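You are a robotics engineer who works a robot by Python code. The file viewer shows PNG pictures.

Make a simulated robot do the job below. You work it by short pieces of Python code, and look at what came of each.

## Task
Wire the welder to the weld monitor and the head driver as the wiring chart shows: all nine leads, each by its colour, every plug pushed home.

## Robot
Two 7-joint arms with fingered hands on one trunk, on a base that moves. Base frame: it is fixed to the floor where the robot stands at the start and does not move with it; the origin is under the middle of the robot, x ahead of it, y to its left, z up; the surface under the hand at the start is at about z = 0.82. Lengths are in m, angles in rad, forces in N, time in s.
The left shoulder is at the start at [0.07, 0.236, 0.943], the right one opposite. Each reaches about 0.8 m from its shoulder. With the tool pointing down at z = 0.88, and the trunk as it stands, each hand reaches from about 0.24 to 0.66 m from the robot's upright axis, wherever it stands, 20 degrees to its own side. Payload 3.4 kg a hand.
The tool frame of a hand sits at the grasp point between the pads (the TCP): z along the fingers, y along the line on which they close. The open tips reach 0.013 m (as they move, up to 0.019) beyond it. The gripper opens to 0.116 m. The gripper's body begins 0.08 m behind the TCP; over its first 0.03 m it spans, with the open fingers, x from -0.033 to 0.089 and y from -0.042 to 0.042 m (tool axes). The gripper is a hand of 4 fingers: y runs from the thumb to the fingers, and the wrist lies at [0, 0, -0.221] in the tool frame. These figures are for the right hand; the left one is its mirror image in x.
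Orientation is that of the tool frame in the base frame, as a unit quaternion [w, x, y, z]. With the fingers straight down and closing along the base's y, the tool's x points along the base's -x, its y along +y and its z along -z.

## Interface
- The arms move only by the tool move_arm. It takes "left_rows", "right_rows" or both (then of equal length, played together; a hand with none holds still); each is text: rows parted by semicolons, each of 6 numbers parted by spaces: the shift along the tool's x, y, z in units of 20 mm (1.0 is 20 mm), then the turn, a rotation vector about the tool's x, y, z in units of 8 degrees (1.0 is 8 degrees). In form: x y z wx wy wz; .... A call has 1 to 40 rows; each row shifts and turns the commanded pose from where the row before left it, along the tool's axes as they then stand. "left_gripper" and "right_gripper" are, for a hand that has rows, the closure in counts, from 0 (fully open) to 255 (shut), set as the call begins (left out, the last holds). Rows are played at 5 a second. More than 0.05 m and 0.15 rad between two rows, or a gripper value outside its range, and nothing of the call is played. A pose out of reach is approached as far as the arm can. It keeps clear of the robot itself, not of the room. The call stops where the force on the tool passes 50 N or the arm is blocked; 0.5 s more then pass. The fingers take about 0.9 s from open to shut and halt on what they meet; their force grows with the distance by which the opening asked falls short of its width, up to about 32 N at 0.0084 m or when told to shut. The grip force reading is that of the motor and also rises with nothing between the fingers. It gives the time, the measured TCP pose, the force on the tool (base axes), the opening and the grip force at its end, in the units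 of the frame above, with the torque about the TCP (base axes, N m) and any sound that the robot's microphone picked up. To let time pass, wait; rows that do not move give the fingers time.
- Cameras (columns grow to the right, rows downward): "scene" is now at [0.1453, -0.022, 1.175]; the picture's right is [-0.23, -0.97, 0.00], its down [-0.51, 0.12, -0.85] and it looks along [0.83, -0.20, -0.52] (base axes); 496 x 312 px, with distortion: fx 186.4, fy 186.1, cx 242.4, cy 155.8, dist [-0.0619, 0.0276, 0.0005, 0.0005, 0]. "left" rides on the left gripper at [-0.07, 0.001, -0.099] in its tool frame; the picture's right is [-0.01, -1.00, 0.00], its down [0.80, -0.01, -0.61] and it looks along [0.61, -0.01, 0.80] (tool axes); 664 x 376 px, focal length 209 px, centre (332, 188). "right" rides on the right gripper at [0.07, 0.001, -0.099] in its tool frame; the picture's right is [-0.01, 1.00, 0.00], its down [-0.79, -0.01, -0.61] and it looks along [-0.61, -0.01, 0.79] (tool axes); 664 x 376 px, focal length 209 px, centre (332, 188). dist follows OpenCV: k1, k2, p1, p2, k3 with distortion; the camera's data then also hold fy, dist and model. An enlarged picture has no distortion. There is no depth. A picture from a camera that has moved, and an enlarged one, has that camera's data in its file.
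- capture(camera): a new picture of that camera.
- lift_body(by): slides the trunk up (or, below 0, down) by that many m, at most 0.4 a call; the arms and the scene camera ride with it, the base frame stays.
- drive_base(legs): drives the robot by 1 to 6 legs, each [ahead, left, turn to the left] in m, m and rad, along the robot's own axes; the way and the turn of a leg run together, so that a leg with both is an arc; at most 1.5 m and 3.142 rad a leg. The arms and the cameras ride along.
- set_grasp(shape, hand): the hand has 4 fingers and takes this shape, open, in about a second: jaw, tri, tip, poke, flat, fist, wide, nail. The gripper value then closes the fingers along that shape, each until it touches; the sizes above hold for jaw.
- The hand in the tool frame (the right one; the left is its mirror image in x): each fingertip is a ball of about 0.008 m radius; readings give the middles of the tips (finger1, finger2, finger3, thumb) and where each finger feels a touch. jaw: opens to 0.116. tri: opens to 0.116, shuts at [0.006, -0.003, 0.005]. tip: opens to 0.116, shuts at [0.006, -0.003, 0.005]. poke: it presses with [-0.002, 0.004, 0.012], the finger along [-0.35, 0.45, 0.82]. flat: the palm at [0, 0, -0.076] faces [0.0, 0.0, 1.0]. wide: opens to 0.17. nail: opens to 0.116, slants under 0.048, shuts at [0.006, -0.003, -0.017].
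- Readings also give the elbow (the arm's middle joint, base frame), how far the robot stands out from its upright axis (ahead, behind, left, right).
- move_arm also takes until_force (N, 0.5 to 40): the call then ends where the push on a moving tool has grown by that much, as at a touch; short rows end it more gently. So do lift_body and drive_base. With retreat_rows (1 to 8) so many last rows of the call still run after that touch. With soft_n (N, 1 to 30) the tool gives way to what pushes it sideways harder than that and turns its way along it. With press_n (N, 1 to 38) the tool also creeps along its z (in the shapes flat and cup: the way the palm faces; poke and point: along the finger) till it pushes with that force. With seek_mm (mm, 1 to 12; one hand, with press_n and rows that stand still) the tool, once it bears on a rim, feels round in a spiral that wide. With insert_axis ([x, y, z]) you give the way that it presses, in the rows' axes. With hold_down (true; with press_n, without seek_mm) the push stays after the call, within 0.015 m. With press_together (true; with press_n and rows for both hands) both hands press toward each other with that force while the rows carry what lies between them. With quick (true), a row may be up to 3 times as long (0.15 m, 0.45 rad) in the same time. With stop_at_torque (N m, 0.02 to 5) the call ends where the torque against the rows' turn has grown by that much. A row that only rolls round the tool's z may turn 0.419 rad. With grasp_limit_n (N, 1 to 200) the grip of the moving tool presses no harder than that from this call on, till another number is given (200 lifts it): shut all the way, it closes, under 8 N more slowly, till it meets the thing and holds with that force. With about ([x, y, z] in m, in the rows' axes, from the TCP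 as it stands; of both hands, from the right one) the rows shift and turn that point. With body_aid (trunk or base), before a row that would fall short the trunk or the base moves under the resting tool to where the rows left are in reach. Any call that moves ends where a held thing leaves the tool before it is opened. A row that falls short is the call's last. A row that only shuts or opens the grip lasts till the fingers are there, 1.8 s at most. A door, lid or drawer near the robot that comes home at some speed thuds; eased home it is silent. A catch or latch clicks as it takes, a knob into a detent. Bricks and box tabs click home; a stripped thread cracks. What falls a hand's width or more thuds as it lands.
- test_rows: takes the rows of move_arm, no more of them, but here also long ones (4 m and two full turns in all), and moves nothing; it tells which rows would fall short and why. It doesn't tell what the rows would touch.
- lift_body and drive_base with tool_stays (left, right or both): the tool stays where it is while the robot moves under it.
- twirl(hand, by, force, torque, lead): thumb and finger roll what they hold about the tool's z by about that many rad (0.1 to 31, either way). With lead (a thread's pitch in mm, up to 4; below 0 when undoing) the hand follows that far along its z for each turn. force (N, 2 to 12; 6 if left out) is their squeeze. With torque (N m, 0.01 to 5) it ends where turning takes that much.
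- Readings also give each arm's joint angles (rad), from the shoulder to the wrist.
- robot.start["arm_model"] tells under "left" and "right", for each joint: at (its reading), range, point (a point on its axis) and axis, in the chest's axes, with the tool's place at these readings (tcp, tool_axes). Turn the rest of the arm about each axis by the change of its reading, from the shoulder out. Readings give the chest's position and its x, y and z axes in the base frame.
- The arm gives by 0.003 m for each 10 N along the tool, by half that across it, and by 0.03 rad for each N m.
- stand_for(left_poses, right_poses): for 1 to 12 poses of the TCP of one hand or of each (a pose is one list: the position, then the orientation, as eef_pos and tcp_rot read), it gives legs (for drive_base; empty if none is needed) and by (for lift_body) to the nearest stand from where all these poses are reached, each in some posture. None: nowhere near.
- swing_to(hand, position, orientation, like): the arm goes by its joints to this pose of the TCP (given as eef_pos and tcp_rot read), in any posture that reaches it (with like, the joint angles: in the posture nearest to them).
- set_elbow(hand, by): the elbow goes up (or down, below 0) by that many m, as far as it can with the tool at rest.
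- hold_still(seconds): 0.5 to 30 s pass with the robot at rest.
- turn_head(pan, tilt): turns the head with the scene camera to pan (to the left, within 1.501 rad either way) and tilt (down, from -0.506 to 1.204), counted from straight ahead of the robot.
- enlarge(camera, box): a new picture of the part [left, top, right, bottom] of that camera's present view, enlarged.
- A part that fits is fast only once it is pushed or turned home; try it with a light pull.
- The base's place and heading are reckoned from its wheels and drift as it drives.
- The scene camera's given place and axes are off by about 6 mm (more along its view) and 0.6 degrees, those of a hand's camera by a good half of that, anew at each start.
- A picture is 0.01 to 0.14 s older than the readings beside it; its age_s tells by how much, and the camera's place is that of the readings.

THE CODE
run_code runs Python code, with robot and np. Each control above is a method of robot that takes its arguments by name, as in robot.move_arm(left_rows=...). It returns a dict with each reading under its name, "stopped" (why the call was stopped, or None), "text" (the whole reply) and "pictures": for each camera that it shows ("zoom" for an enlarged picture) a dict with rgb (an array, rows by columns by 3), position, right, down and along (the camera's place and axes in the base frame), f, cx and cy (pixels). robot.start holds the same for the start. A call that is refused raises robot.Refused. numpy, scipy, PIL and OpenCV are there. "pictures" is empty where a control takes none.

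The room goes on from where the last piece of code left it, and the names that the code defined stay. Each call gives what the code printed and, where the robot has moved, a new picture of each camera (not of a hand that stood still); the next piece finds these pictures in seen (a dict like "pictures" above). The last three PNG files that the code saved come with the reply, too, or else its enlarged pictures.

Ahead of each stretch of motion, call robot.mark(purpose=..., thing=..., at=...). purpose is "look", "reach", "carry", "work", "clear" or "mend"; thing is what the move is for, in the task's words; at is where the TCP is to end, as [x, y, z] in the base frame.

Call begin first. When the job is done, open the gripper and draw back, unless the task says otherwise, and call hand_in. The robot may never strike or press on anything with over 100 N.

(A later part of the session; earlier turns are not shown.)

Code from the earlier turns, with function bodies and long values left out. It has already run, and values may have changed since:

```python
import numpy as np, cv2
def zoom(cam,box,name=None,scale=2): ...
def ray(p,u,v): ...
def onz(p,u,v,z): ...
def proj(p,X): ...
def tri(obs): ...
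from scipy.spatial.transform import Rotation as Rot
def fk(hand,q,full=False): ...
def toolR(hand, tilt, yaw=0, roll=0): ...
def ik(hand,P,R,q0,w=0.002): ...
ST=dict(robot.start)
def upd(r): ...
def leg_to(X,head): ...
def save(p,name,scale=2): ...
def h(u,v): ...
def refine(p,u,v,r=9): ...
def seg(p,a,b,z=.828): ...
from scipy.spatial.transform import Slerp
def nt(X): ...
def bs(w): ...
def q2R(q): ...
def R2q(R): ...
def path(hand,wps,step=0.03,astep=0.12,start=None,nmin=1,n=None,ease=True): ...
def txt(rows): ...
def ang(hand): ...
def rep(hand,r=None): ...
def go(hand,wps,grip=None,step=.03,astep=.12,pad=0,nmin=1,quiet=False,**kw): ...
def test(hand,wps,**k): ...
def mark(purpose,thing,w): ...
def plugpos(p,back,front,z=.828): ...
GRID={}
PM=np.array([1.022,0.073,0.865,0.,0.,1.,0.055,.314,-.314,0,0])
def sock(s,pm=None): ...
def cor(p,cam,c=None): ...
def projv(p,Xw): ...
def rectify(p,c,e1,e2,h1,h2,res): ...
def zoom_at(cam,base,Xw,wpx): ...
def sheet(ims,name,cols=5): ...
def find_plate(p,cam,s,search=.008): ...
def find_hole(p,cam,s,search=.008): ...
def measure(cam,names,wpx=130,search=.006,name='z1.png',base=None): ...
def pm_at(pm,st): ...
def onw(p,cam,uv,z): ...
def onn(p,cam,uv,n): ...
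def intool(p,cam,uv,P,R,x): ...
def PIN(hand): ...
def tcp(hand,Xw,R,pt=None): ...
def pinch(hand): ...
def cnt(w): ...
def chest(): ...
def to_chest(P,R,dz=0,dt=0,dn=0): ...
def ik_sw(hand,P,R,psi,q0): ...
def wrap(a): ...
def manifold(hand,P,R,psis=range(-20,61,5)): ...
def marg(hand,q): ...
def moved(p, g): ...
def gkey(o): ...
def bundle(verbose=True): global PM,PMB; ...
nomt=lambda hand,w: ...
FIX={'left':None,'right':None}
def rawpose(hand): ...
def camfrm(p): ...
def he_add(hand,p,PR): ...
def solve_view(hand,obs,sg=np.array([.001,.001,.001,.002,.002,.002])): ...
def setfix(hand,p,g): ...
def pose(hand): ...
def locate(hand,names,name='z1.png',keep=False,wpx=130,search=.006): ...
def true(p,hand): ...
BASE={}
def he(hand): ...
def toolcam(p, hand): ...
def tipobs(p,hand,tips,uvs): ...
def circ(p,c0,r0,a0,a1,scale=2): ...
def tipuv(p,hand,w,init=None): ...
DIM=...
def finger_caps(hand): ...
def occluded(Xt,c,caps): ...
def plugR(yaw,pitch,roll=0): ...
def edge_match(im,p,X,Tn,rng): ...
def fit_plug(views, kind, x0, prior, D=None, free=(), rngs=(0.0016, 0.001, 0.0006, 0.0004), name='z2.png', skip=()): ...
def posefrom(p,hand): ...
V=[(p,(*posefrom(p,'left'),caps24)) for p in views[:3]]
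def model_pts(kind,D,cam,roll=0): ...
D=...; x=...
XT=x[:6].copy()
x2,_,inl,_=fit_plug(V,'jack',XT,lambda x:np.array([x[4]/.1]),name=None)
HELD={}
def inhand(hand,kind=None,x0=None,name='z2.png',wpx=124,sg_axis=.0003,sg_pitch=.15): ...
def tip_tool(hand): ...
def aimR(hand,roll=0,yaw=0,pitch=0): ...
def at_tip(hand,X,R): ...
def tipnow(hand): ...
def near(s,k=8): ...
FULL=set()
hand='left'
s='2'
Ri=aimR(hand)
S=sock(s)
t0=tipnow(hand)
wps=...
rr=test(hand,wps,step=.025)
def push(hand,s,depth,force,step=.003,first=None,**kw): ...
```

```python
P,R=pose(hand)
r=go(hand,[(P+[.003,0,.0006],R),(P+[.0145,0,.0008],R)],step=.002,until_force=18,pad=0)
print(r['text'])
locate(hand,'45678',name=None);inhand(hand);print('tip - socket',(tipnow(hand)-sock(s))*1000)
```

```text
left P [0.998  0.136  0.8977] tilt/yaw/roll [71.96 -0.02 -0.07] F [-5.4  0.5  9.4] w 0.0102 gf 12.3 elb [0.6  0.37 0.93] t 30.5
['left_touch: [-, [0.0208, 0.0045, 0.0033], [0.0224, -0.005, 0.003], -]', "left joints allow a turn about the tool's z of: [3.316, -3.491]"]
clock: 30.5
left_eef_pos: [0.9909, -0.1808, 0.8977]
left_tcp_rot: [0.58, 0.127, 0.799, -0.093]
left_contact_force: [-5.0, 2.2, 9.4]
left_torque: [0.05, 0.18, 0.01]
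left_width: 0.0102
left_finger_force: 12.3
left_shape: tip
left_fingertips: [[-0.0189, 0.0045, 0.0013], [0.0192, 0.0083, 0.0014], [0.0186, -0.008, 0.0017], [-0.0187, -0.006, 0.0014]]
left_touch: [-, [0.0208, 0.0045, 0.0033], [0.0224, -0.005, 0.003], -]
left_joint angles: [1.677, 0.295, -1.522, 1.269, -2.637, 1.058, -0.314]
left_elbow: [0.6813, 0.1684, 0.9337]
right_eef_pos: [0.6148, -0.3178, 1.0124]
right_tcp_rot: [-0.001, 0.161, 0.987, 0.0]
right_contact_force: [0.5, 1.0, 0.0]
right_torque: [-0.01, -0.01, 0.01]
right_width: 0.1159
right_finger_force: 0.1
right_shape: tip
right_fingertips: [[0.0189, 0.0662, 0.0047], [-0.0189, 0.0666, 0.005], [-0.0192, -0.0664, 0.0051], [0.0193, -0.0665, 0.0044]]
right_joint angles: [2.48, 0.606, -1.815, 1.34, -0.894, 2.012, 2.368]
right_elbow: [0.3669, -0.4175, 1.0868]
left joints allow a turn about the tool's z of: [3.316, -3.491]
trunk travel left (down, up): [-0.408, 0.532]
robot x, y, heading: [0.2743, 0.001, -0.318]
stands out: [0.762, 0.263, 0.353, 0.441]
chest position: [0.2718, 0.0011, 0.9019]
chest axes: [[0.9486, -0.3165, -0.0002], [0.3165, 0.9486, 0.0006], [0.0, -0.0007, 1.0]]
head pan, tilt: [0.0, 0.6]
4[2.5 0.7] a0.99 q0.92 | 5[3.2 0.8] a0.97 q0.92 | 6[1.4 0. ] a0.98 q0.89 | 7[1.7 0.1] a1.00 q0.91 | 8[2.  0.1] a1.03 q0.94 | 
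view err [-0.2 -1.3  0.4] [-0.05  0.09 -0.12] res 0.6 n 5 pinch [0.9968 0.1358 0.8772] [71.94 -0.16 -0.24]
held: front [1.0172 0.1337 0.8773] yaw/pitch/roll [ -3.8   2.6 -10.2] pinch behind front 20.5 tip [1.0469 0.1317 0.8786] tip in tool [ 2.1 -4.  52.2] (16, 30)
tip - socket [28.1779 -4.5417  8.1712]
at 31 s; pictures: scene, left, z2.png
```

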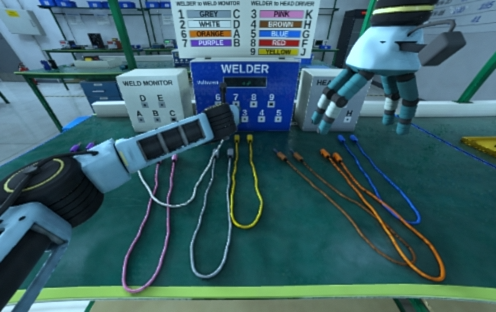

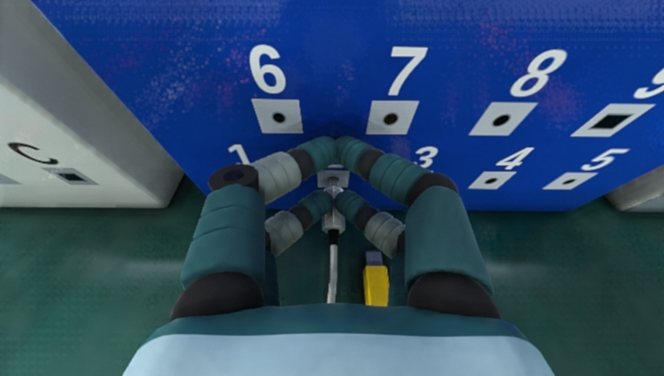

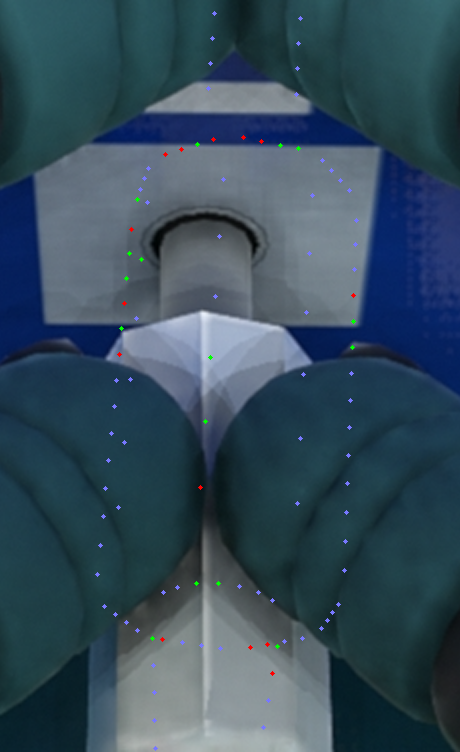

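```python
def rel(hand,ds,grip=None,quiet=False,**kw):
    R=pose(hand)[1];rows=[np.r_[R.T@np.asarray(d,float)/.02,0,0,0] for d in ds]
    a={hand+'_rows':txt(rows)}
    if grip is not None: a[hand+'_gripper']=int(grip)
    r=upd(robot.move_arm(**a,**kw))
    if not quiet or r['stopped']: rep(hand,r)
    return r
def fit_in_socket(hand,s,kind,gap0,roll0=0,name='z2.png',wpx=124,rngs=(.003,.0016,.001,.0006,.0004),cam=None):
    P,R=pose(hand);S=sock(s);p=zoom_at(hand,moved(BASE[hand],FIX[hand]['g']),S-[gap0+.015,0,0],wpx);pt=true(p,hand)
    x0=np.r_[S-[gap0,0,0],0,0,roll0]
    def prior(x):
        a=plugR(x[3],x[4])[:,0];q=x[:3]+a*(S[0]-x[0])/a[0]-S;return np.array([q[1]/.0004,q[2]/.0003,x[3]/.03,x[4]/.03])
    x,_,inl,vs=fit_plug([(pt,(P,R,finger_caps(hand)))],kind,x0,prior,name=name,skip=('pin','tip','pinf'),rngs=rngs)
    print('in socket',s,'gap %.1f mm'%((S[0]-x[0])*1000),'off',((x[1:3]-S[1:])*1000).round(1),'yaw/pitch/roll',np.degrees(x[3:6]).round(1),inl)
    return x
mark('mend','white plug in welder socket 2',tcp(hand,(.9857,.1362,.8704),pose(hand)[1]))
r=rel(hand,[(0,0,0),(-.005,0,-.0005),(-.006,0,-.0005),(-.0035,0,-.0004)],grip=cnt(.022))
locate(hand,'45678',name=None)
xs=fit_in_socket(hand,'2','jack',.010)
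```

```text
left P [0.986  0.1358 0.8908] tilt/yaw/roll [71.97 -0.17 -0.1 ] F [ 0.2 -0.9  0.5] w 0.0229 gf 0.1 elb [0.6  0.38 0.93] t 33.8
["left joints allow a turn about the tool's z of: [3.316, -3.491]"]
4[0.6 1.9] a0.98 q0.93 | 5[1.5 1.9] a0.96 q0.92 | 6[-1.5  1.2] a1.00 q0.90 | 7[-0.8  1.1] a1.01 q0.94 | 8[-0.1  1.1] a1.02 q0.94 | 
view err [-1.1  1.4 -0.3] [-0.1   0.09 -0.07] res 0.5 n 5 pinch [0.9851 0.136  0.8711] [71.86 -0.13 -0.25]
in socket 2 gap 9.7 mm off [ 0.  -1.5] yaw/pitch/roll [-0.2  1.  -4.1] (85, 94)
at 34 s; pictures: scene, left, z2.png
```

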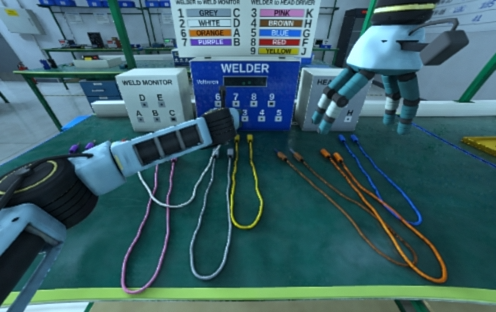

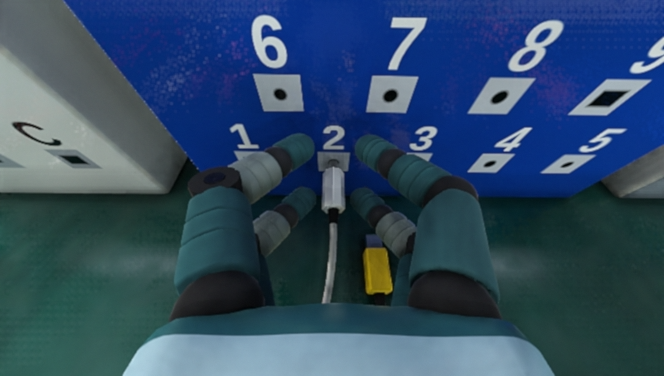

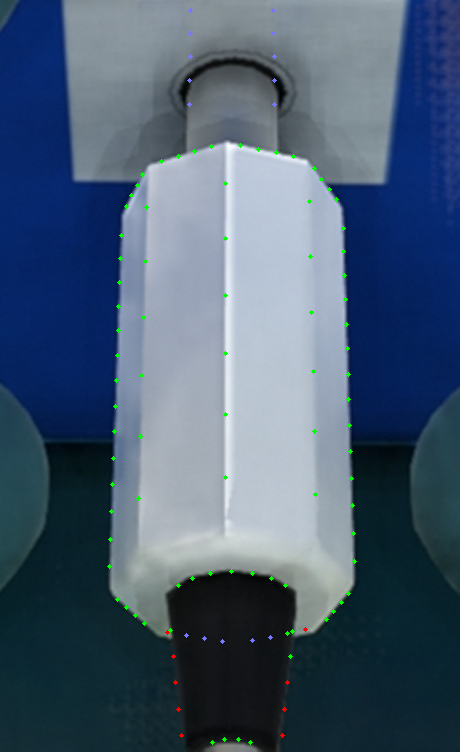

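```python
r=rel(hand,[(.001,0,-.0016),(0,0,0),(0,0,0)],grip=255);print(ST['left_fingertips'])
locate(hand,'45678',name=None);inhand(hand,'jack',xs,name='z1.png')
mark('work','white plug into welder socket 2',at_tip(hand,sock(s)+[.03,0,0],pose(hand)[1]))
r=rel(hand,[(.002,0,.0005),(.002,0,.0003),(.001,0,0),(0,0,0),(0,0,0)]);print(nt(ST['left_torque']))
locate(hand,'45678',name=None);inhand(hand);print('tip - socket',(tipnow(hand)-sock(s))*1000)
```

```text
left P [0.9875 0.1348 0.8894] tilt/yaw/roll [71.96 -0.02 -0.07] F [ 0.1 -0.7 -0.4] w 0.0012 gf 23.8 elb [0.59 0.38 0.93] t 34.9
['left_mean force: [0.01, -0.25, 0.3]', 'left_touch: [-, [0.0188, 0.0073, 0.0047], [0.0188, -0.0077, 0.0047], -]', 'right_mean force: [-0.15, 0.03, 0.13]', "left joints allow a turn about the tool's z of: [3.316, -3.491]"]
[[-0.0194, 0.0063, 0.0052], [0.0191, 0.0152, 0.0058], [0.0186, -0.0141, 0.0046], [-0.0192, -0.0061, 0.0044]]
4[2.4 1.7] a0.98 q0.93 | 5[3.6 1.8] a0.96 q0.93 | 6[-0.1  0.7] a0.98 q0.91 | 7[0.8 0.7] a1.00 q0.94 | 8[1.7 0.7] a1.01 q0.94 | 
view err [-1.4 -0.1  0.3] [-0.04  0.06 -0.08] res 0.3 n 5 pinch [0.986  0.1354 0.8694] [71.81 -0.14 -0.24]
held: front [1.0092 0.1363 0.869 ] yaw/pitch/roll [-0.2  0.9 -4.1] pinch behind front 23.2 tip [1.039  0.1362 0.8695] tip in tool [ 2.4  0.9 55.4] (72, 80)
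left P [0.9897 0.1356 0.8918] tilt/yaw/roll [71.55 -0.11 -0.07] F [-8.5 -1.  -0.6] w 0.004 gf 31.4 elb [0.59 0.38 0.93] t 36.1
['left_mean force: [-8.25, 2.0, -0.17]', 'left_touch: [-, [0.0182, 0.0079, 0.004], [0.0187, -0.0064, 0.0044], -]', 'right_mean force: [-0.19, -0.45, -0.08]', "left joints allow a turn about the tool's z of: [3.316, -3.491]"]
[-0.021  0.193 -0.01 ]
4[1.9 1.4] a0.99 q0.93 | 5[2.5 1.4] a0.97 q0.93 | 6[0.7 0.8] a1.00 q0.92 | 7[1.  0.8] a1.02 q0.93 | 8[1.4 0.8] a1.03 q0.95 | 
view err [-0.4 -0.7 -0.3] [-0.03  0.1  -0.08] res 0.5 n 5 pinch [0.9873 0.1358 0.8705] [71.57 -0.18 -0.23]
held: front [1.0091 0.1365 0.8696] yaw/pitch/roll [-0.7 -0.2 -3.2] pinch behind front 21.8 tip [1.0389 0.1362 0.8695] tip in tool [ 3.6  0.5 54.3] (64, 69)
tip - socket [20.1406 -0.0292 -0.9704]
at 36 s; pictures: scene, left, z1.png, z2.png
```

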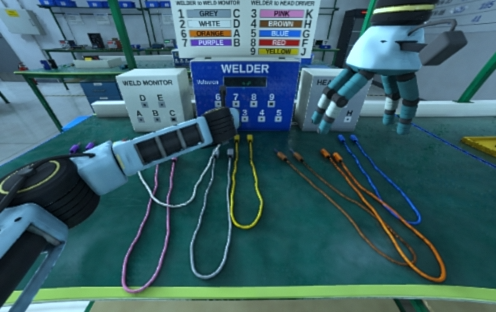

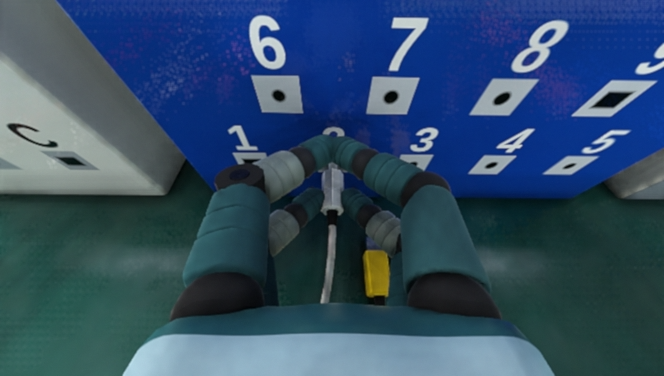

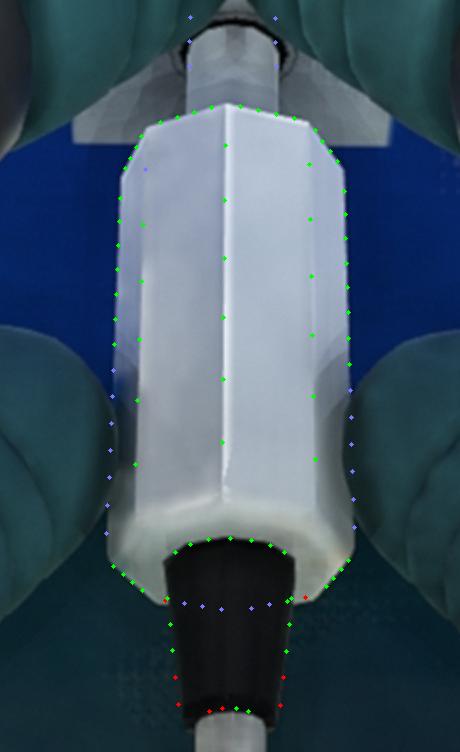

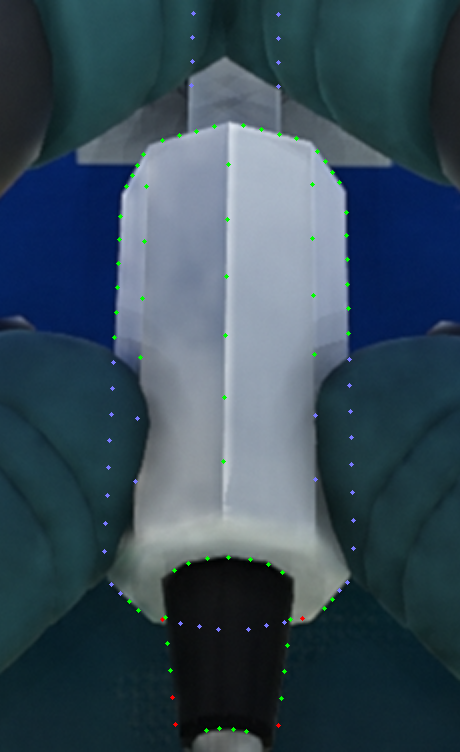

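```python
r=rel(hand,[(.002,0,0),(.002,0,0),(0,0,0),(0,0,0)]);print(nt(ST['left_torque']),ST['left_fingertips'])
locate(hand,'45678',name=None);inhand(hand);print('tip - socket',(tipnow(hand)-sock(s))*1000)
```

```text
left P [0.9938 0.1354 0.8904] tilt/yaw/roll [71.39 -0.11 -0.1 ] F [-8.8 -0.8  0.2] w 0.004 gf 32.1 elb [0.6  0.38 0.93] t 37.0
['left_mean force: [-8.58, 2.9, 0.32]', 'left_touch: [-, [0.0189, 0.0081, 0.0034], [0.0193, -0.0069, 0.0044], -]', 'right_mean force: [0.38, -0.05, -0.27]', "left joints allow a turn about the tool's z of: [3.316, -3.491]"]
[ 0.0073  0.1707 -0.02  ] [[-0.0189, 0.0053, 0.003], [0.0185, 0.0128, 0.0037], [0.0189, -0.0107, 0.0037], [-0.0193, -0.0036, 0.0023]]
4[1.8 2.4] a0.98 q0.92 | 5[2.6 2.2] a0.96 q0.91 | 6[-0.6  1.9] a0.98 q0.92 | 7[0.2 1.7] a1.00 q0.94 | 8[1.  1.5] a1.01 q0.94 | 
view err [-1.2  0.4 -0.7] [-0.15  0.11  0.01] res 0.6 n 5 pinch [0.9917 0.1356 0.8704] [71.53 -0.21 -0.23]
held: front [1.0134 0.1364 0.8695] yaw/pitch/roll [-0.4 -0.  -3.2] pinch behind front 21.7 tip [1.0433 0.1362 0.8695] tip in tool [ 3.5  0.7 54.2] (63, 68)
tip - socket [24.5382 -0.0589 -0.9733]
at 37 s; pictures: scene, left, z2.png
```

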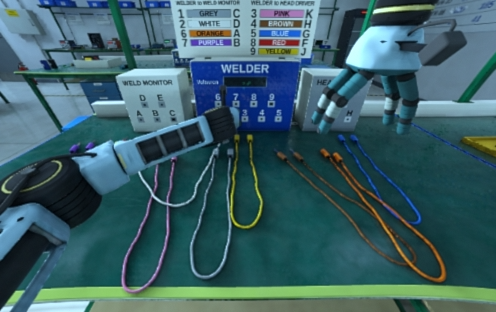

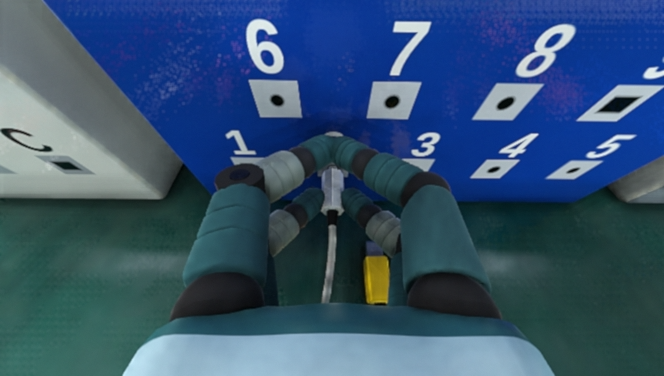

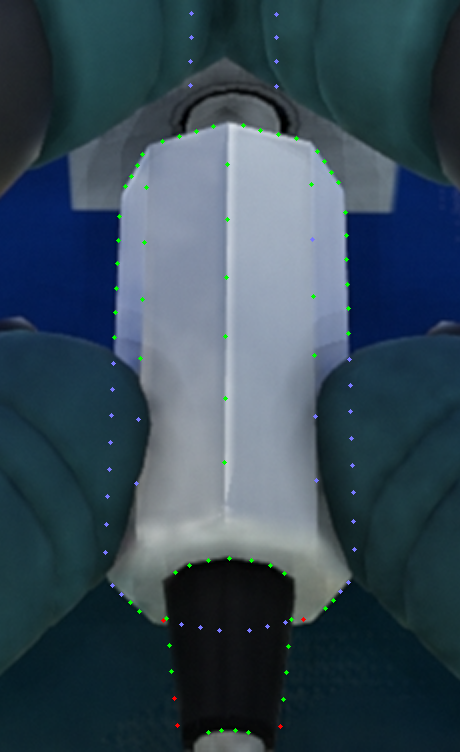

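```python
r=rel(hand,[(.002,0,0),(.002,0,0),(.002,0,0),(.001,0,0),(.001,0,0),(0,0,0),(0,0,0)]);print(nt(ST['left_torque']),ST['left_fingertips'])
print([l for l in r['text'].split('\n') if 'sound' in l or 'click' in l or 'hear' in l])
locate(hand,'45678',name=None);inhand(hand);print('tip - socket',(tipnow(hand)-sock(s))*1000)
```

```text
left P [1.0005 0.1348 0.8906] tilt/yaw/roll [71.39 -0.11 -0.1 ] F [-12.6  -0.3   0.6] w 0.004 gf 32.0 elb [0.6  0.37 0.93] t 38.5
['left_mean force: [-11.31, 3.57, -0.68]', 'left_touch: [-, [0.0184, 0.0081, 0.0048], [0.0191, -0.0076, 0.0035], -]', 'right_mean force: [0.13, 0.1, -0.16]', "left joints allow a turn about the tool's z of: [3.142, -3.491]", 'heard: snap']
[-0.0082  0.2182  0.02  ] [[-0.0189, 0.0053, 0.003], [0.0185, 0.0128, 0.0037], [0.0189, -0.0107, 0.0037], [-0.0193, -0.0036, 0.0023]]
['heard: snap']
4[2.  1.3] a0.98 q0.92 | 5[3.  1.3] a0.96 q0.91 | 6[-0.5  0.4] a0.97 q0.92 | 7[0.3 0.3] a0.99 q0.93 | 8[1.1 0.2] a1.01 q0.95 | 
view err [-1.1  0.3  0.7] [-0.08  0.12 -0.07] res 0.6 n 5 pinch [0.9984 0.1355 0.8705] [71.51 -0.17 -0.21]
held: front [1.0199 0.1363 0.8696] yaw/pitch/roll [-0.3 -0.2 -3.2] pinch behind front 21.5 tip [1.0497 0.1362 0.8695] tip in tool [ 3.7  0.8 54. ] (63, 70)
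tip - socket [30.9588 -0.0609 -0.9972]
at 39 s; pictures: scene, left, z2.png
```

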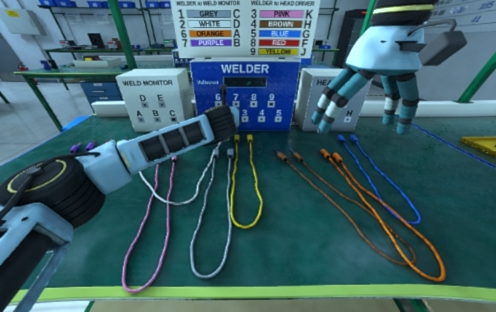

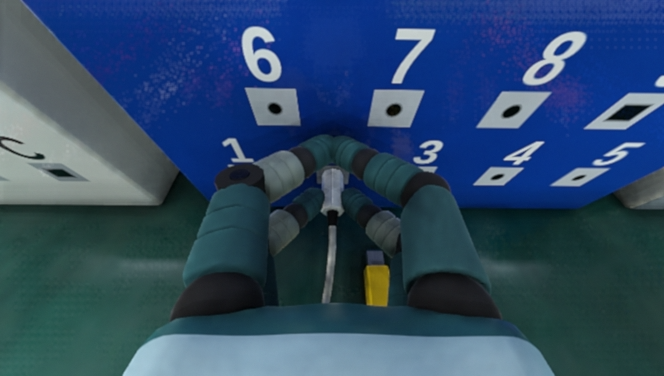

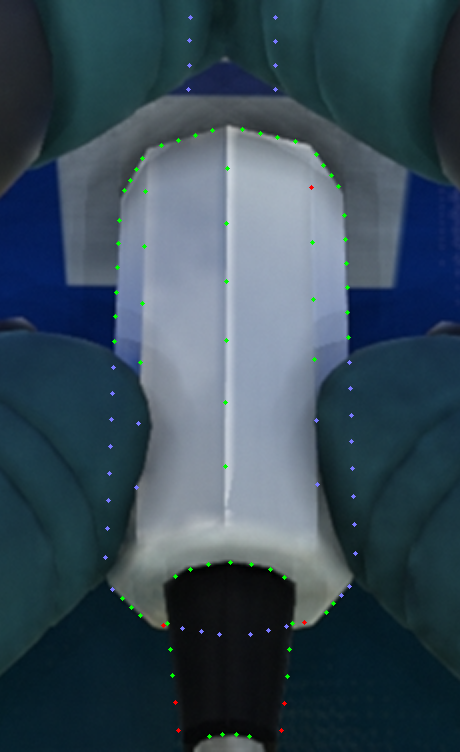

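```python
r=rel(hand,[(-.003,0,0),(-.003,0,0),(0,0,0),(0,0,0)])
locate(hand,'45678',name=None);inhand(hand);print('tip - socket',(tipnow(hand)-sock(s))*1000)
FULL.add('2')
def scene(box=None,name='z3.png',scale=2):
    if box is None: p=robot.capture(camera='scene')['pictures']['scene'];save(p,name,3);return p
    return zoom('scene',box,name,scale)
scene([90,110,270,225]);
```

```text
left P [1.0001 0.1341 0.8895] tilt/yaw/roll [71.96 -0.02 -0.07] F [ 0.6 -0.4  1.7] w 0.004 gf 32.1 elb [0.6  0.38 0.93] t 39.4
['left_mean force: [-0.77, -0.41, 1.78]', 'left_touch: [-, [0.0195, 0.0081, 0.0036], [0.0185, -0.0068, 0.0048], -]', 'right_mean force: [-0.47, -0.09, 0.32]', "left joints allow a turn about the tool's z of: [3.316, -3.491]"]
4[3.  2.4] a0.97 q0.92 | 5[4.3 2.4] a0.95 q0.91 | 6[-0.   1.3] a0.97 q0.92 | 7[1.1 1.3] a0.98 q0.93 | 8[2.2 1.2] a1.01 q0.95 | 
view err [-1.6 -0.3 -0. ] [-0.07  0.07 -0.05] res 0.3 n 5 pinch [0.9975 0.1355 0.8701] [71.78 -0.15 -0.25]
held: front [1.0198 0.1363 0.8694] yaw/pitch/roll [-0.2  0.2 -3. ] pinch behind front 22.3 tip [1.0497 0.1362 0.8695] tip in tool [ 3.3  0.9 54.7] (60, 67)
tip - socket [30.9204 -0.0282 -0.9477]
at 39 s; pictures: scene, z2.png, z3.png
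```

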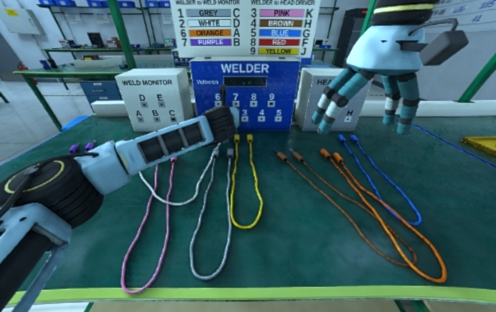

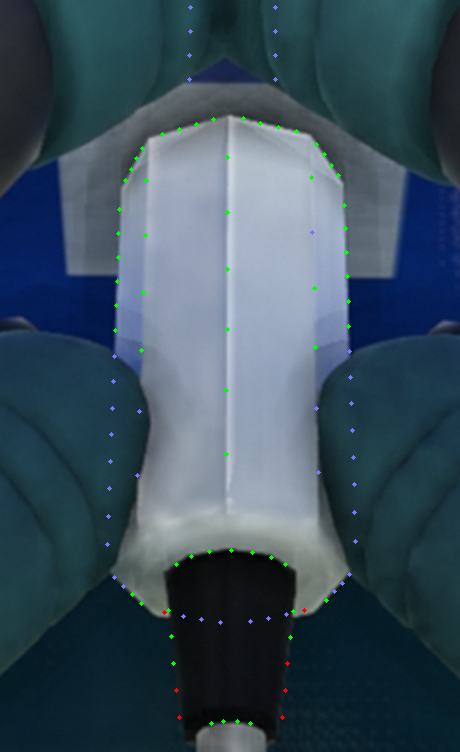

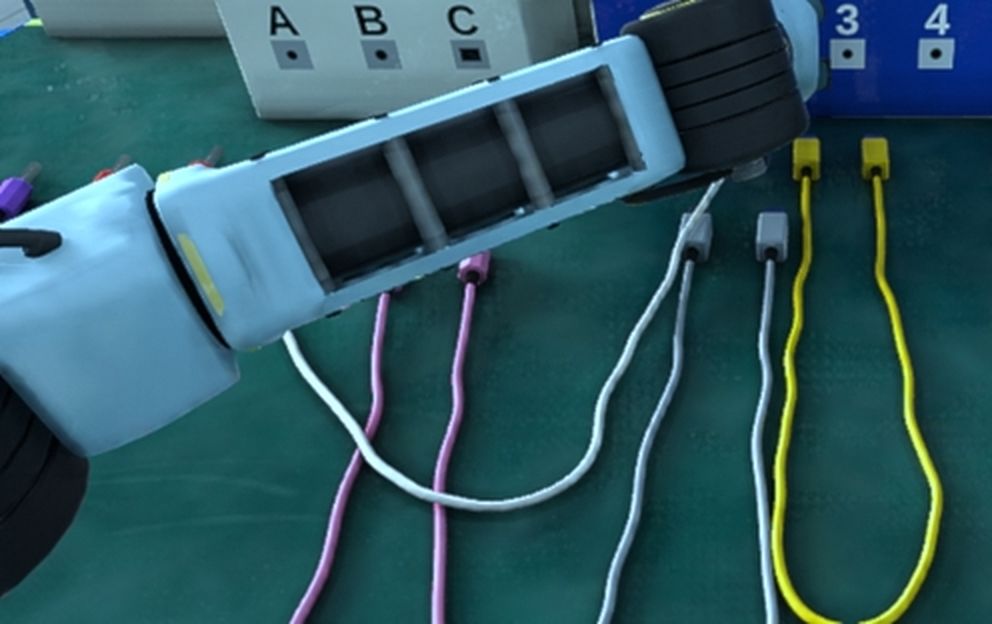

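```python
r=rel(hand,[(-.002,0,0),(0,0,0),(0,0,0)])
Rb=robot.capture(camera='right')['pictures']['right'];save(Rb,'z1.png')
p=zoom_at('right',Rb,(.92,.38,.828),110)
if p: save(p,'z2.png')
```

```text
left P [0.9999 0.1343 0.8894] tilt/yaw/roll [71.98 -0.08 -0.17] F [ 3.7 -2.5  1.2] w 0.004 gf 31.4 elb [0.6  0.38 0.93] t 40.1
['left_mean force: [3.37, -2.51, 1.56]', 'left_touch: [-, [0.0186, 0.0078, 0.0046], [0.0194, -0.007, 0.0037], -]', 'right_mean force: [-0.45, 0.07, -0.53]', "left joints allow a turn about the tool's z of: [3.316, -3.491]"]
at 40 s; pictures: scene, z1.png, z2.png
```

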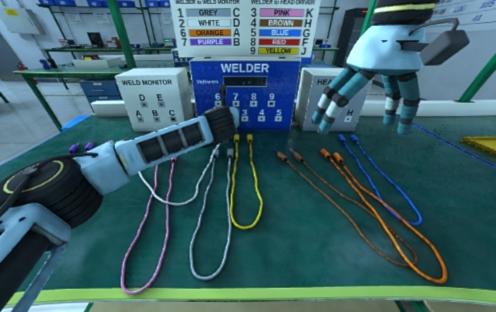

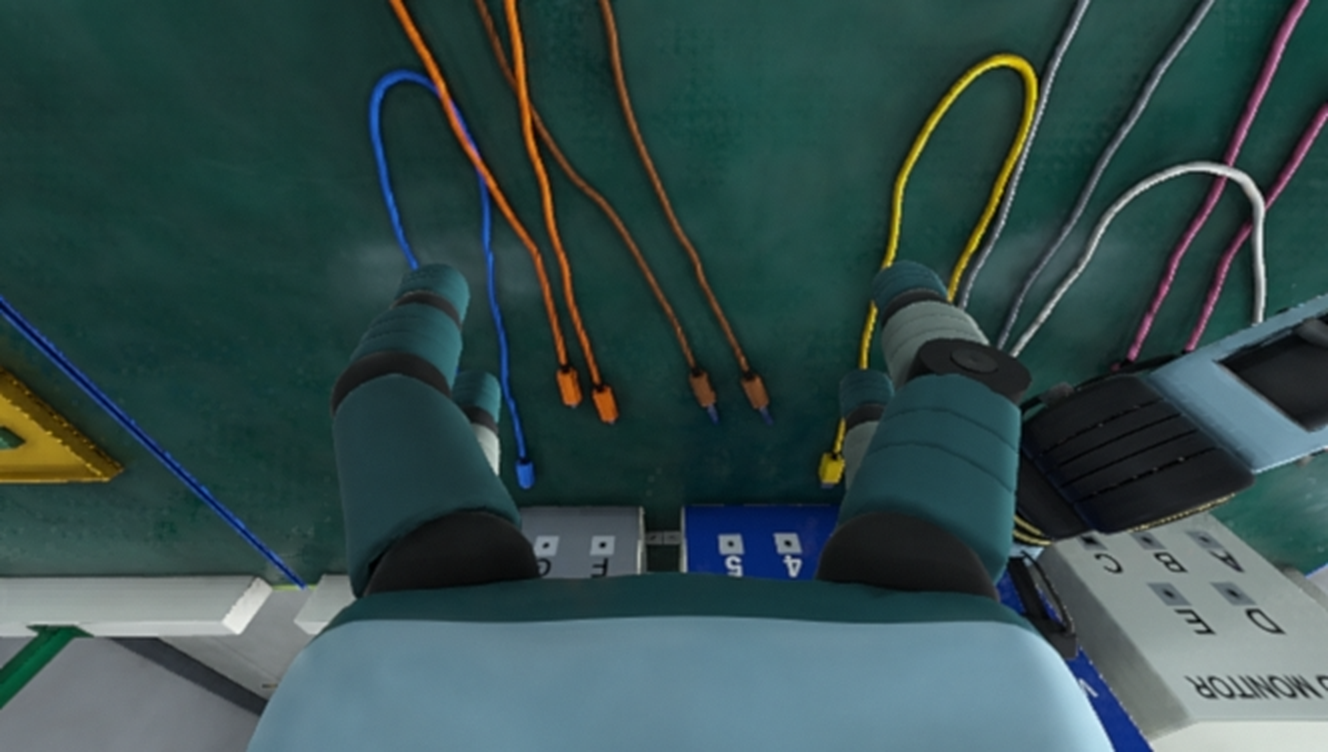

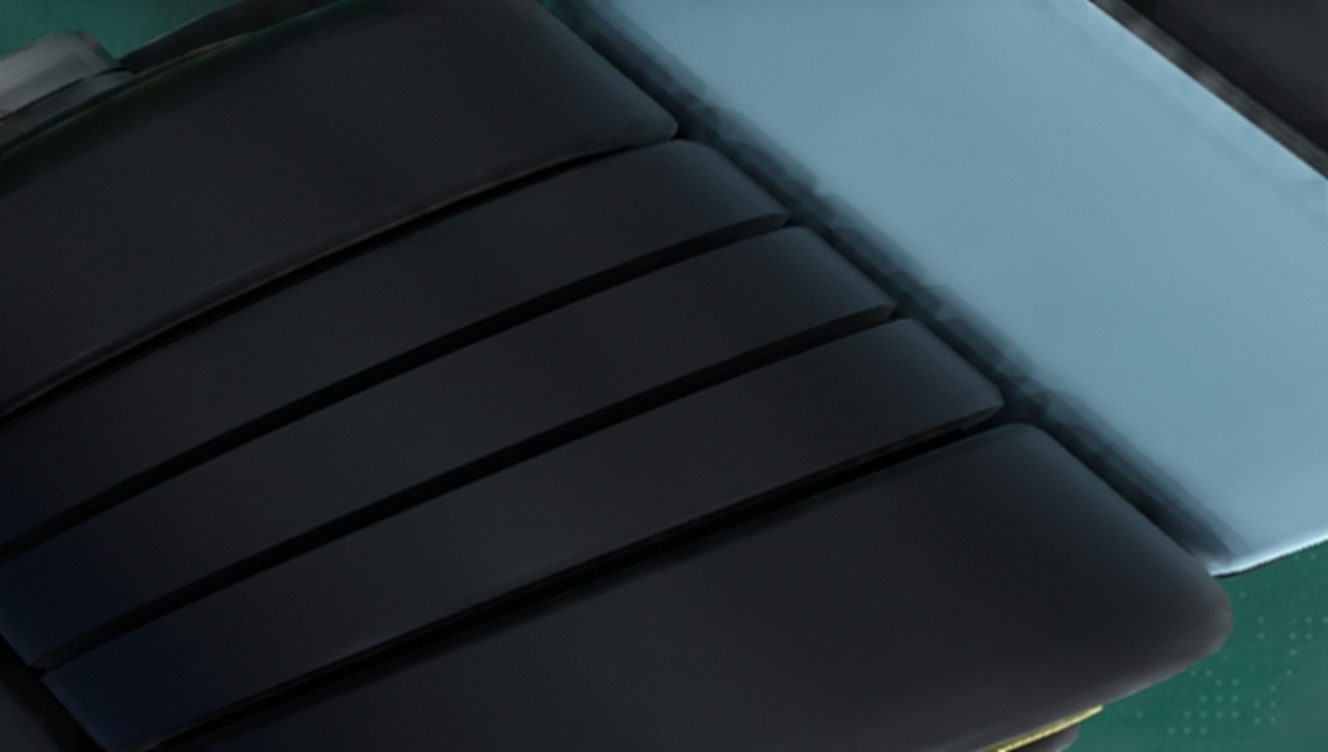

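```python
def release_to(hand,wps,grip=None,step=.035,back=.02,up=.028):
    P,R=pose(hand);f=np.array([-back,0,up])
    rows=[np.r_[R.T@np.array([.0015,0,0])/.02,0,0,0],np.zeros(6)]+path(hand,[(P+f,R,.018)]+wps,step=step,start=(P+[.0015,0,0],R))
    rr=robot.test_rows(**{hand+'_rows':txt(rows)})
    if 'every row' not in rr['text']: print(rr['text']);return None
    r=upd(robot.move_arm(**{hand+'_rows':txt(rows),hand+'_gripper':grip or cnt(.026)}));rep(hand,r);HELD.pop(hand,None)
    print(ST[hand+'_joint angles']);return r
Rg=toolR('left',72,9)
mark('reach','white lead, second plug',tcp('left',(.919,.407,.828),Rg))
r=release_to('left',[(tcp('left',(.93,.28,.895),Rg),toolR('left',72,4)),(tcp('left',(.905,.403,.858),Rg),Rg)])
locate('left','ABCDE1',name=None,keep=True)
p=zoom('left',[230,120,434,260],'z2.png')
```

```text
left P [0.904  0.4061 0.8781] tilt/yaw/roll [72.2   8.89  0.04] F [-0.2 -0.2 -0.4] w 0.0251 gf 0.0 elb [0.46 0.57 0.91] t 43.9
["left joints allow a turn about the tool's z of: [3.142, -4.014]"]
[1.639, 1.185, -1.499, 1.955, -2.62, 1.016, -0.347]
A[-1.1  0.4] a0.95 q0.91 | B[-0.9  0.4] a0.98 q0.91 | C[-0.8  0.4] a0.99 q0.93 | D[-1.1  0.2] a0.99 q0.92 | E[-0.9  0.2] a0.97 q0.86 | 1[-0.2  0.4] a1.01 q0.96 | 
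view err [-0.5  1.1 -0. ] [-0.03  0.02 -0.03] res 0.4 n 6 pinch [0.9036 0.4061 0.8588] [72.18  8.85 -0.1 ]
at 44 s; pictures: scene, left, z2.png
```

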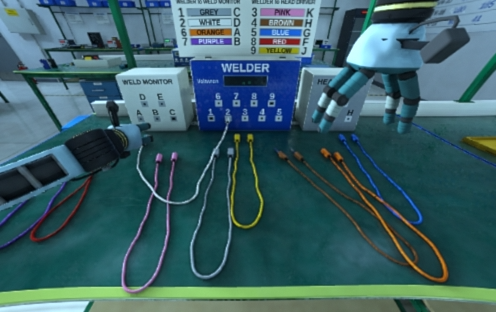

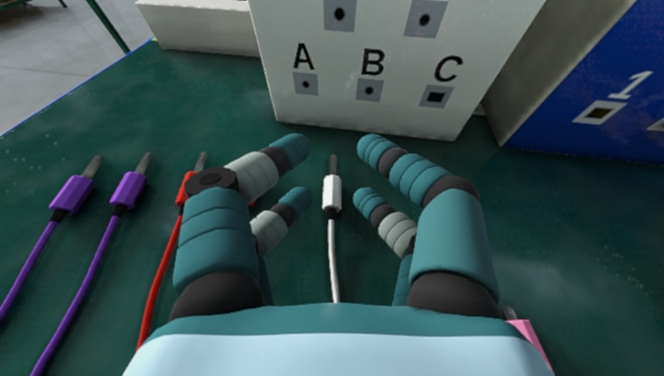

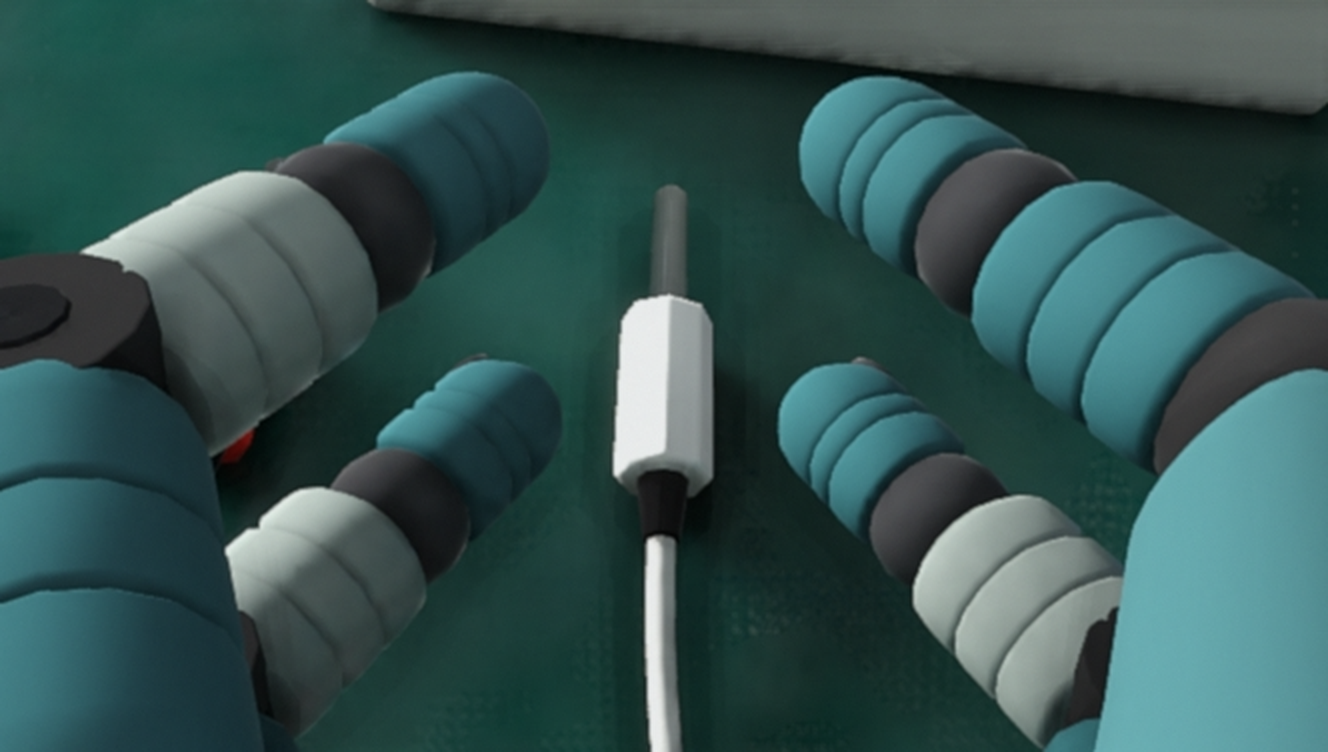

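```python
def zax(kind): return PM[2]-.0428+({'jack':0,'bar':DIM['bar'].get('r',0)-DIM['jack']['r'],'usb':DIM['usb'].get('hh',0)-DIM['jack']['r']}[kind])
def on_table(hand,kind,p,back,front,free=(),name='z2.png',wpx=120,zs=.0001):
    z=zax(kind);pt=true(p,hand);B=nt(onz(pt,*h(*back),z));F=nt(onz(pt,*h(*front),z));yaw=np.arctan2(*(F-B)[1::-1]);a=plugR(yaw,0)[:,0]
    x0=np.r_[B+a*DIM[kind]['L'],yaw,0,0]
    q=zoom_at(hand,moved(BASE[hand],FIX[hand]['g']),B+a*.018,wpx);qt=true(q,hand);P,R=pose(hand);best=None
    for ro in ((0,) if kind=='usb' else (0,.26,-.26)):
        x0[5]=ro
        o=fit_plug([(qt,(P,R,finger_caps(hand)))],kind,x0,lambda x:np.array([(x[2]-z)/zs,x[4]/.001,x[5]/(.01 if kind=='usb' else 10)]),free=free,name=None,rngs=(.002,.0012,.0007,.0004))
        if best is None or o[2][0]>best[2][0]: best=o
    x,D,inl,vs=best;sheet(vs,name)
    print('plug front',x[:3],'yaw/pitch/roll',np.degrees(x[3:6]).round(1),inl,{k:round(float(D[k])*1000,2) for k in free});LASTV[hand]=(qt,(P,R,finger_caps(hand)));LASTD[hand]=D
    return x[:6]
LASTV={};LASTD={}
def grasp_pose(hand,x,tilt=72,behind=.0228,dyaw=0,side=0):
    R=toolR(hand,tilt,np.degrees(x[3])+dyaw);A=plugR(x[3],0);X=x[:3]-A[:,0]*behind+A[:,1]*side;X[2]=PM[2]-.0428+.0005
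    return X,R
def descend(hand,x,**k):
    X,R=grasp_pose(hand,x,**k);a=plugR(x[3],0)[:,0]
    return go(hand,[(tcp(hand,X-a*.004+[0,0,.008],R),R,.012),(tcp(hand,X,R),R,.004)],astep=.08)
def close(hand,grip=255):
    r=rel(hand,[(0,0,0)]*3,grip=grip,quiet=True);rep(hand);print(ST.get(hand+'_touch'));return r
xp=on_table('left','jack',p,(662,482),(671,190),name='z1.png')
r=descend('left',xp);locate('left','ABC1',name=None);print('wanted',grasp_pose('left',xp)[0])
```

```text
plug front [0.9431 0.4129 0.8276] yaw/pitch/roll [ 7.8 -0.   1.8] (99, 103) {}
left P [0.9203 0.4083 0.848 ] tilt/yaw/roll [72.11  7.68 -0.08] F [0.2 0.1 0. ] w 0.0251 gf 0.1 elb [0.47 0.56 0.9 ] t 45.4
["left joints allow a turn about the tool's z of: [3.142, -3.84]"]
A[-0.1 -0.1] a0.95 q0.90 | B[ 0.1 -0.1] a0.99 q0.92 | C[ 0.2 -0.2] a1.00 q0.90 | 1[0.2 0. ] a1.05 q0.31 BAD | 
view err [-0.4 -0.1  0.3] [-0.02 -0.    0.01] res 0.2 n 3 pinch [0.9203 0.4083 0.8282] [72.12  7.73 -0.15]
wanted [0.9205 0.4098 0.8281]
at 45 s; pictures: scene, left, z1.png
```

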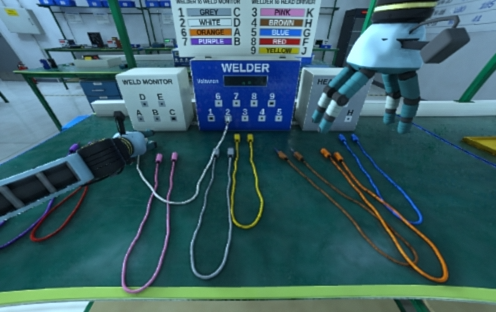

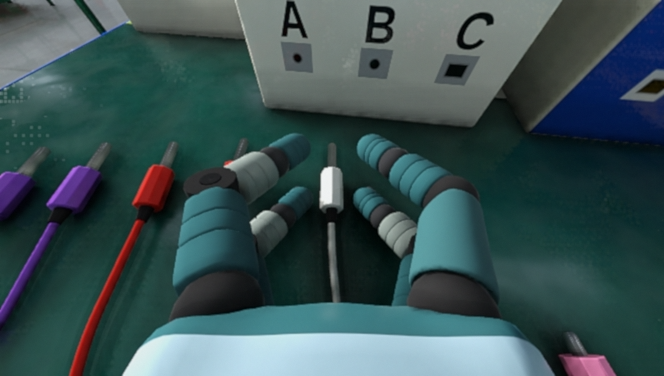

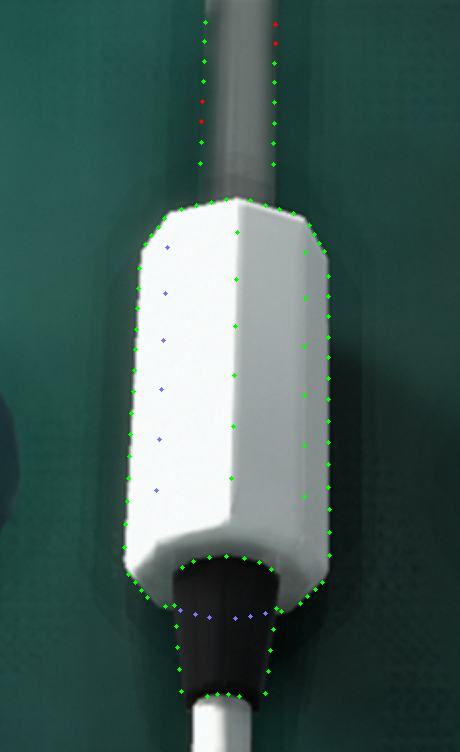

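```python
def close(hand,x,grip=255,**k):
    d=grasp_pose(hand,x,**k)[0]-pinch(hand);d[2]=np.clip(d[2],-.002,.002)
    r=rel(hand,[d,(0,0,0),(0,0,0),(0,0,0)],grip=grip,quiet=True);rep(hand);print([l for l in r['text'].split('\n') if 'touch' in l or 'heard' in l]);return r
def carry(hand,s,via,thing,roll=0,gap=.009,step=.03,astep=.1,pitch=0):
    Ri=aimR(hand,roll,pitch=pitch);S=sock(s)+[0,0,ZB];R0_=pose(hand)[1];wps=[];n=len(via);sl=Slerp([0,1],Rot.from_matrix(np.array([R0_,Ri])))
    pts=[tipnow(hand)]+[np.asarray(v[:3],float) for v in via]+[S-[gap,0,0]];cum=np.r_[0,np.cumsum(np.linalg.norm(np.diff(pts,axis=0),axis=1))]
    for i in range(1,len(pts)):
        f=np.clip((cum[i]-cum[1])/max(cum[-2]-cum[1],1e-6),0,1) if n>1 else (0 if i==1 else 1)
        R=sl([f]).as_matrix()[0];wps.append((at_tip(hand,pts[i],R),R,.013 if i==1 else .016 if i==len(pts)-1 else step))
    rr=test(hand,wps,step=step,astep=astep)
    if 'every row' not in rr['text']: return None
    mark('carry',thing,wps[-1][0]);r=go(hand,wps,step=step,astep=astep);print(ST[hand+'_joint angles']);return r
ZB=-.0004
def check(hand,s,names=None,keep=False,name='z2.png'):
    locate(hand,names or near(s),name=None,keep=keep);inhand(hand,name=name);print('tip - socket',((tipnow(hand)-sock(s))*1000).round(1))
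hand='left';s='D'
close(hand,xp);locate(hand,'ABC',name=None);inhand(hand,'jack',xp,name='z1.png')
t0=tipnow(hand)
r=carry(hand,s,[t0+[.002,0,.02],(.992,.421,.905)],'white lead to monitor socket D')
check(hand,s,'ABCE16',keep=True)
```

```text
left P [0.9215 0.4102 0.8475] tilt/yaw/roll [72.11  7.68 -0.08] F [ 0.8  0.2 -0.4] w 0.0 gf 28.9 elb [0.46 0.56 0.9 ] t 46.8
['left_touch: [-, [0.0193, 0.0096, 0.0051], [0.0196, -0.006, 0.0053], -]']
A[-0.2  0.6] a0.97 q0.92 | B[-0.4  0.5] a1.00 q0.92 | C[-0.6  0.5] a1.01 q0.91 | 
view err [ 0.6  0.3 -0.7] [-0.05  0.02  0.03] res 0.2 n 3 pinch [0.9204 0.4095 0.8283] [72.17  7.82 -0.11]
held: front [0.9425 0.4149 0.8274] yaw/pitch/roll [ 9.1 -0.  -1.1] pinch behind front 22.6 tip [0.9719 0.4196 0.8274] tip in tool [ 3.8  3.  55.2] (73, 73)
7 rows: every row is in reach
left fingertips at the last pose, as now bent (base frame): [[1.053, 0.104, 0.962], [1.044, 0.114, 0.926], [1.036, 0.09, 0.925], [1.049, 0.093, 0.962]]
left P [0.9595 0.4194 0.9446] tilt/yaw/roll [72.01 -1.35 -0.11] F [ 0.9  0.3 -0.2] w 0.0007 gf 31.9 elb [0.48 0.55 0.93] t 48.8
['left_touch: [-, [0.019, 0.0088, 0.0044], [0.0189, -0.0064, 0.004], -]', "left joints allow a turn about the tool's z of: [2.618, -4.712]"]
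[1.751, 1.086, -1.461, 1.606, -2.224, 0.773, -0.808]
A[-4.9  6.6] a1.15 q0.20 BAD | B[2.7 3.8] a1.14 q0.19 BAD | C[4.1 5.7] a1.33 q-0.06 BAD | E[0.4 2.1] a0.94 q0.90 | 1[1.9 2.7] a1.00 q0.89 | 6[1.8 2.1] a0.98 q0.90 | 
view err [-0.7  0.1 -1. ] [-0.01  0.1  -0.01] res 0.5 n 3 pinch [0.9575 0.4196 0.9251] [71.99 -1.15 -0.1 ]
held: front [0.9801 0.4215 0.9231] yaw/pitch/roll [ 0.1  0.4 -1. ] pinch behind front 22.6 tip [1.0099 0.4216 0.9233] tip in tool [ 4.5  3.  55.4] (61, 64)
tip - socket [-9.   0.5 -2.2]
at 49 s; pictures: scene, left, z1.png, z2.png
```

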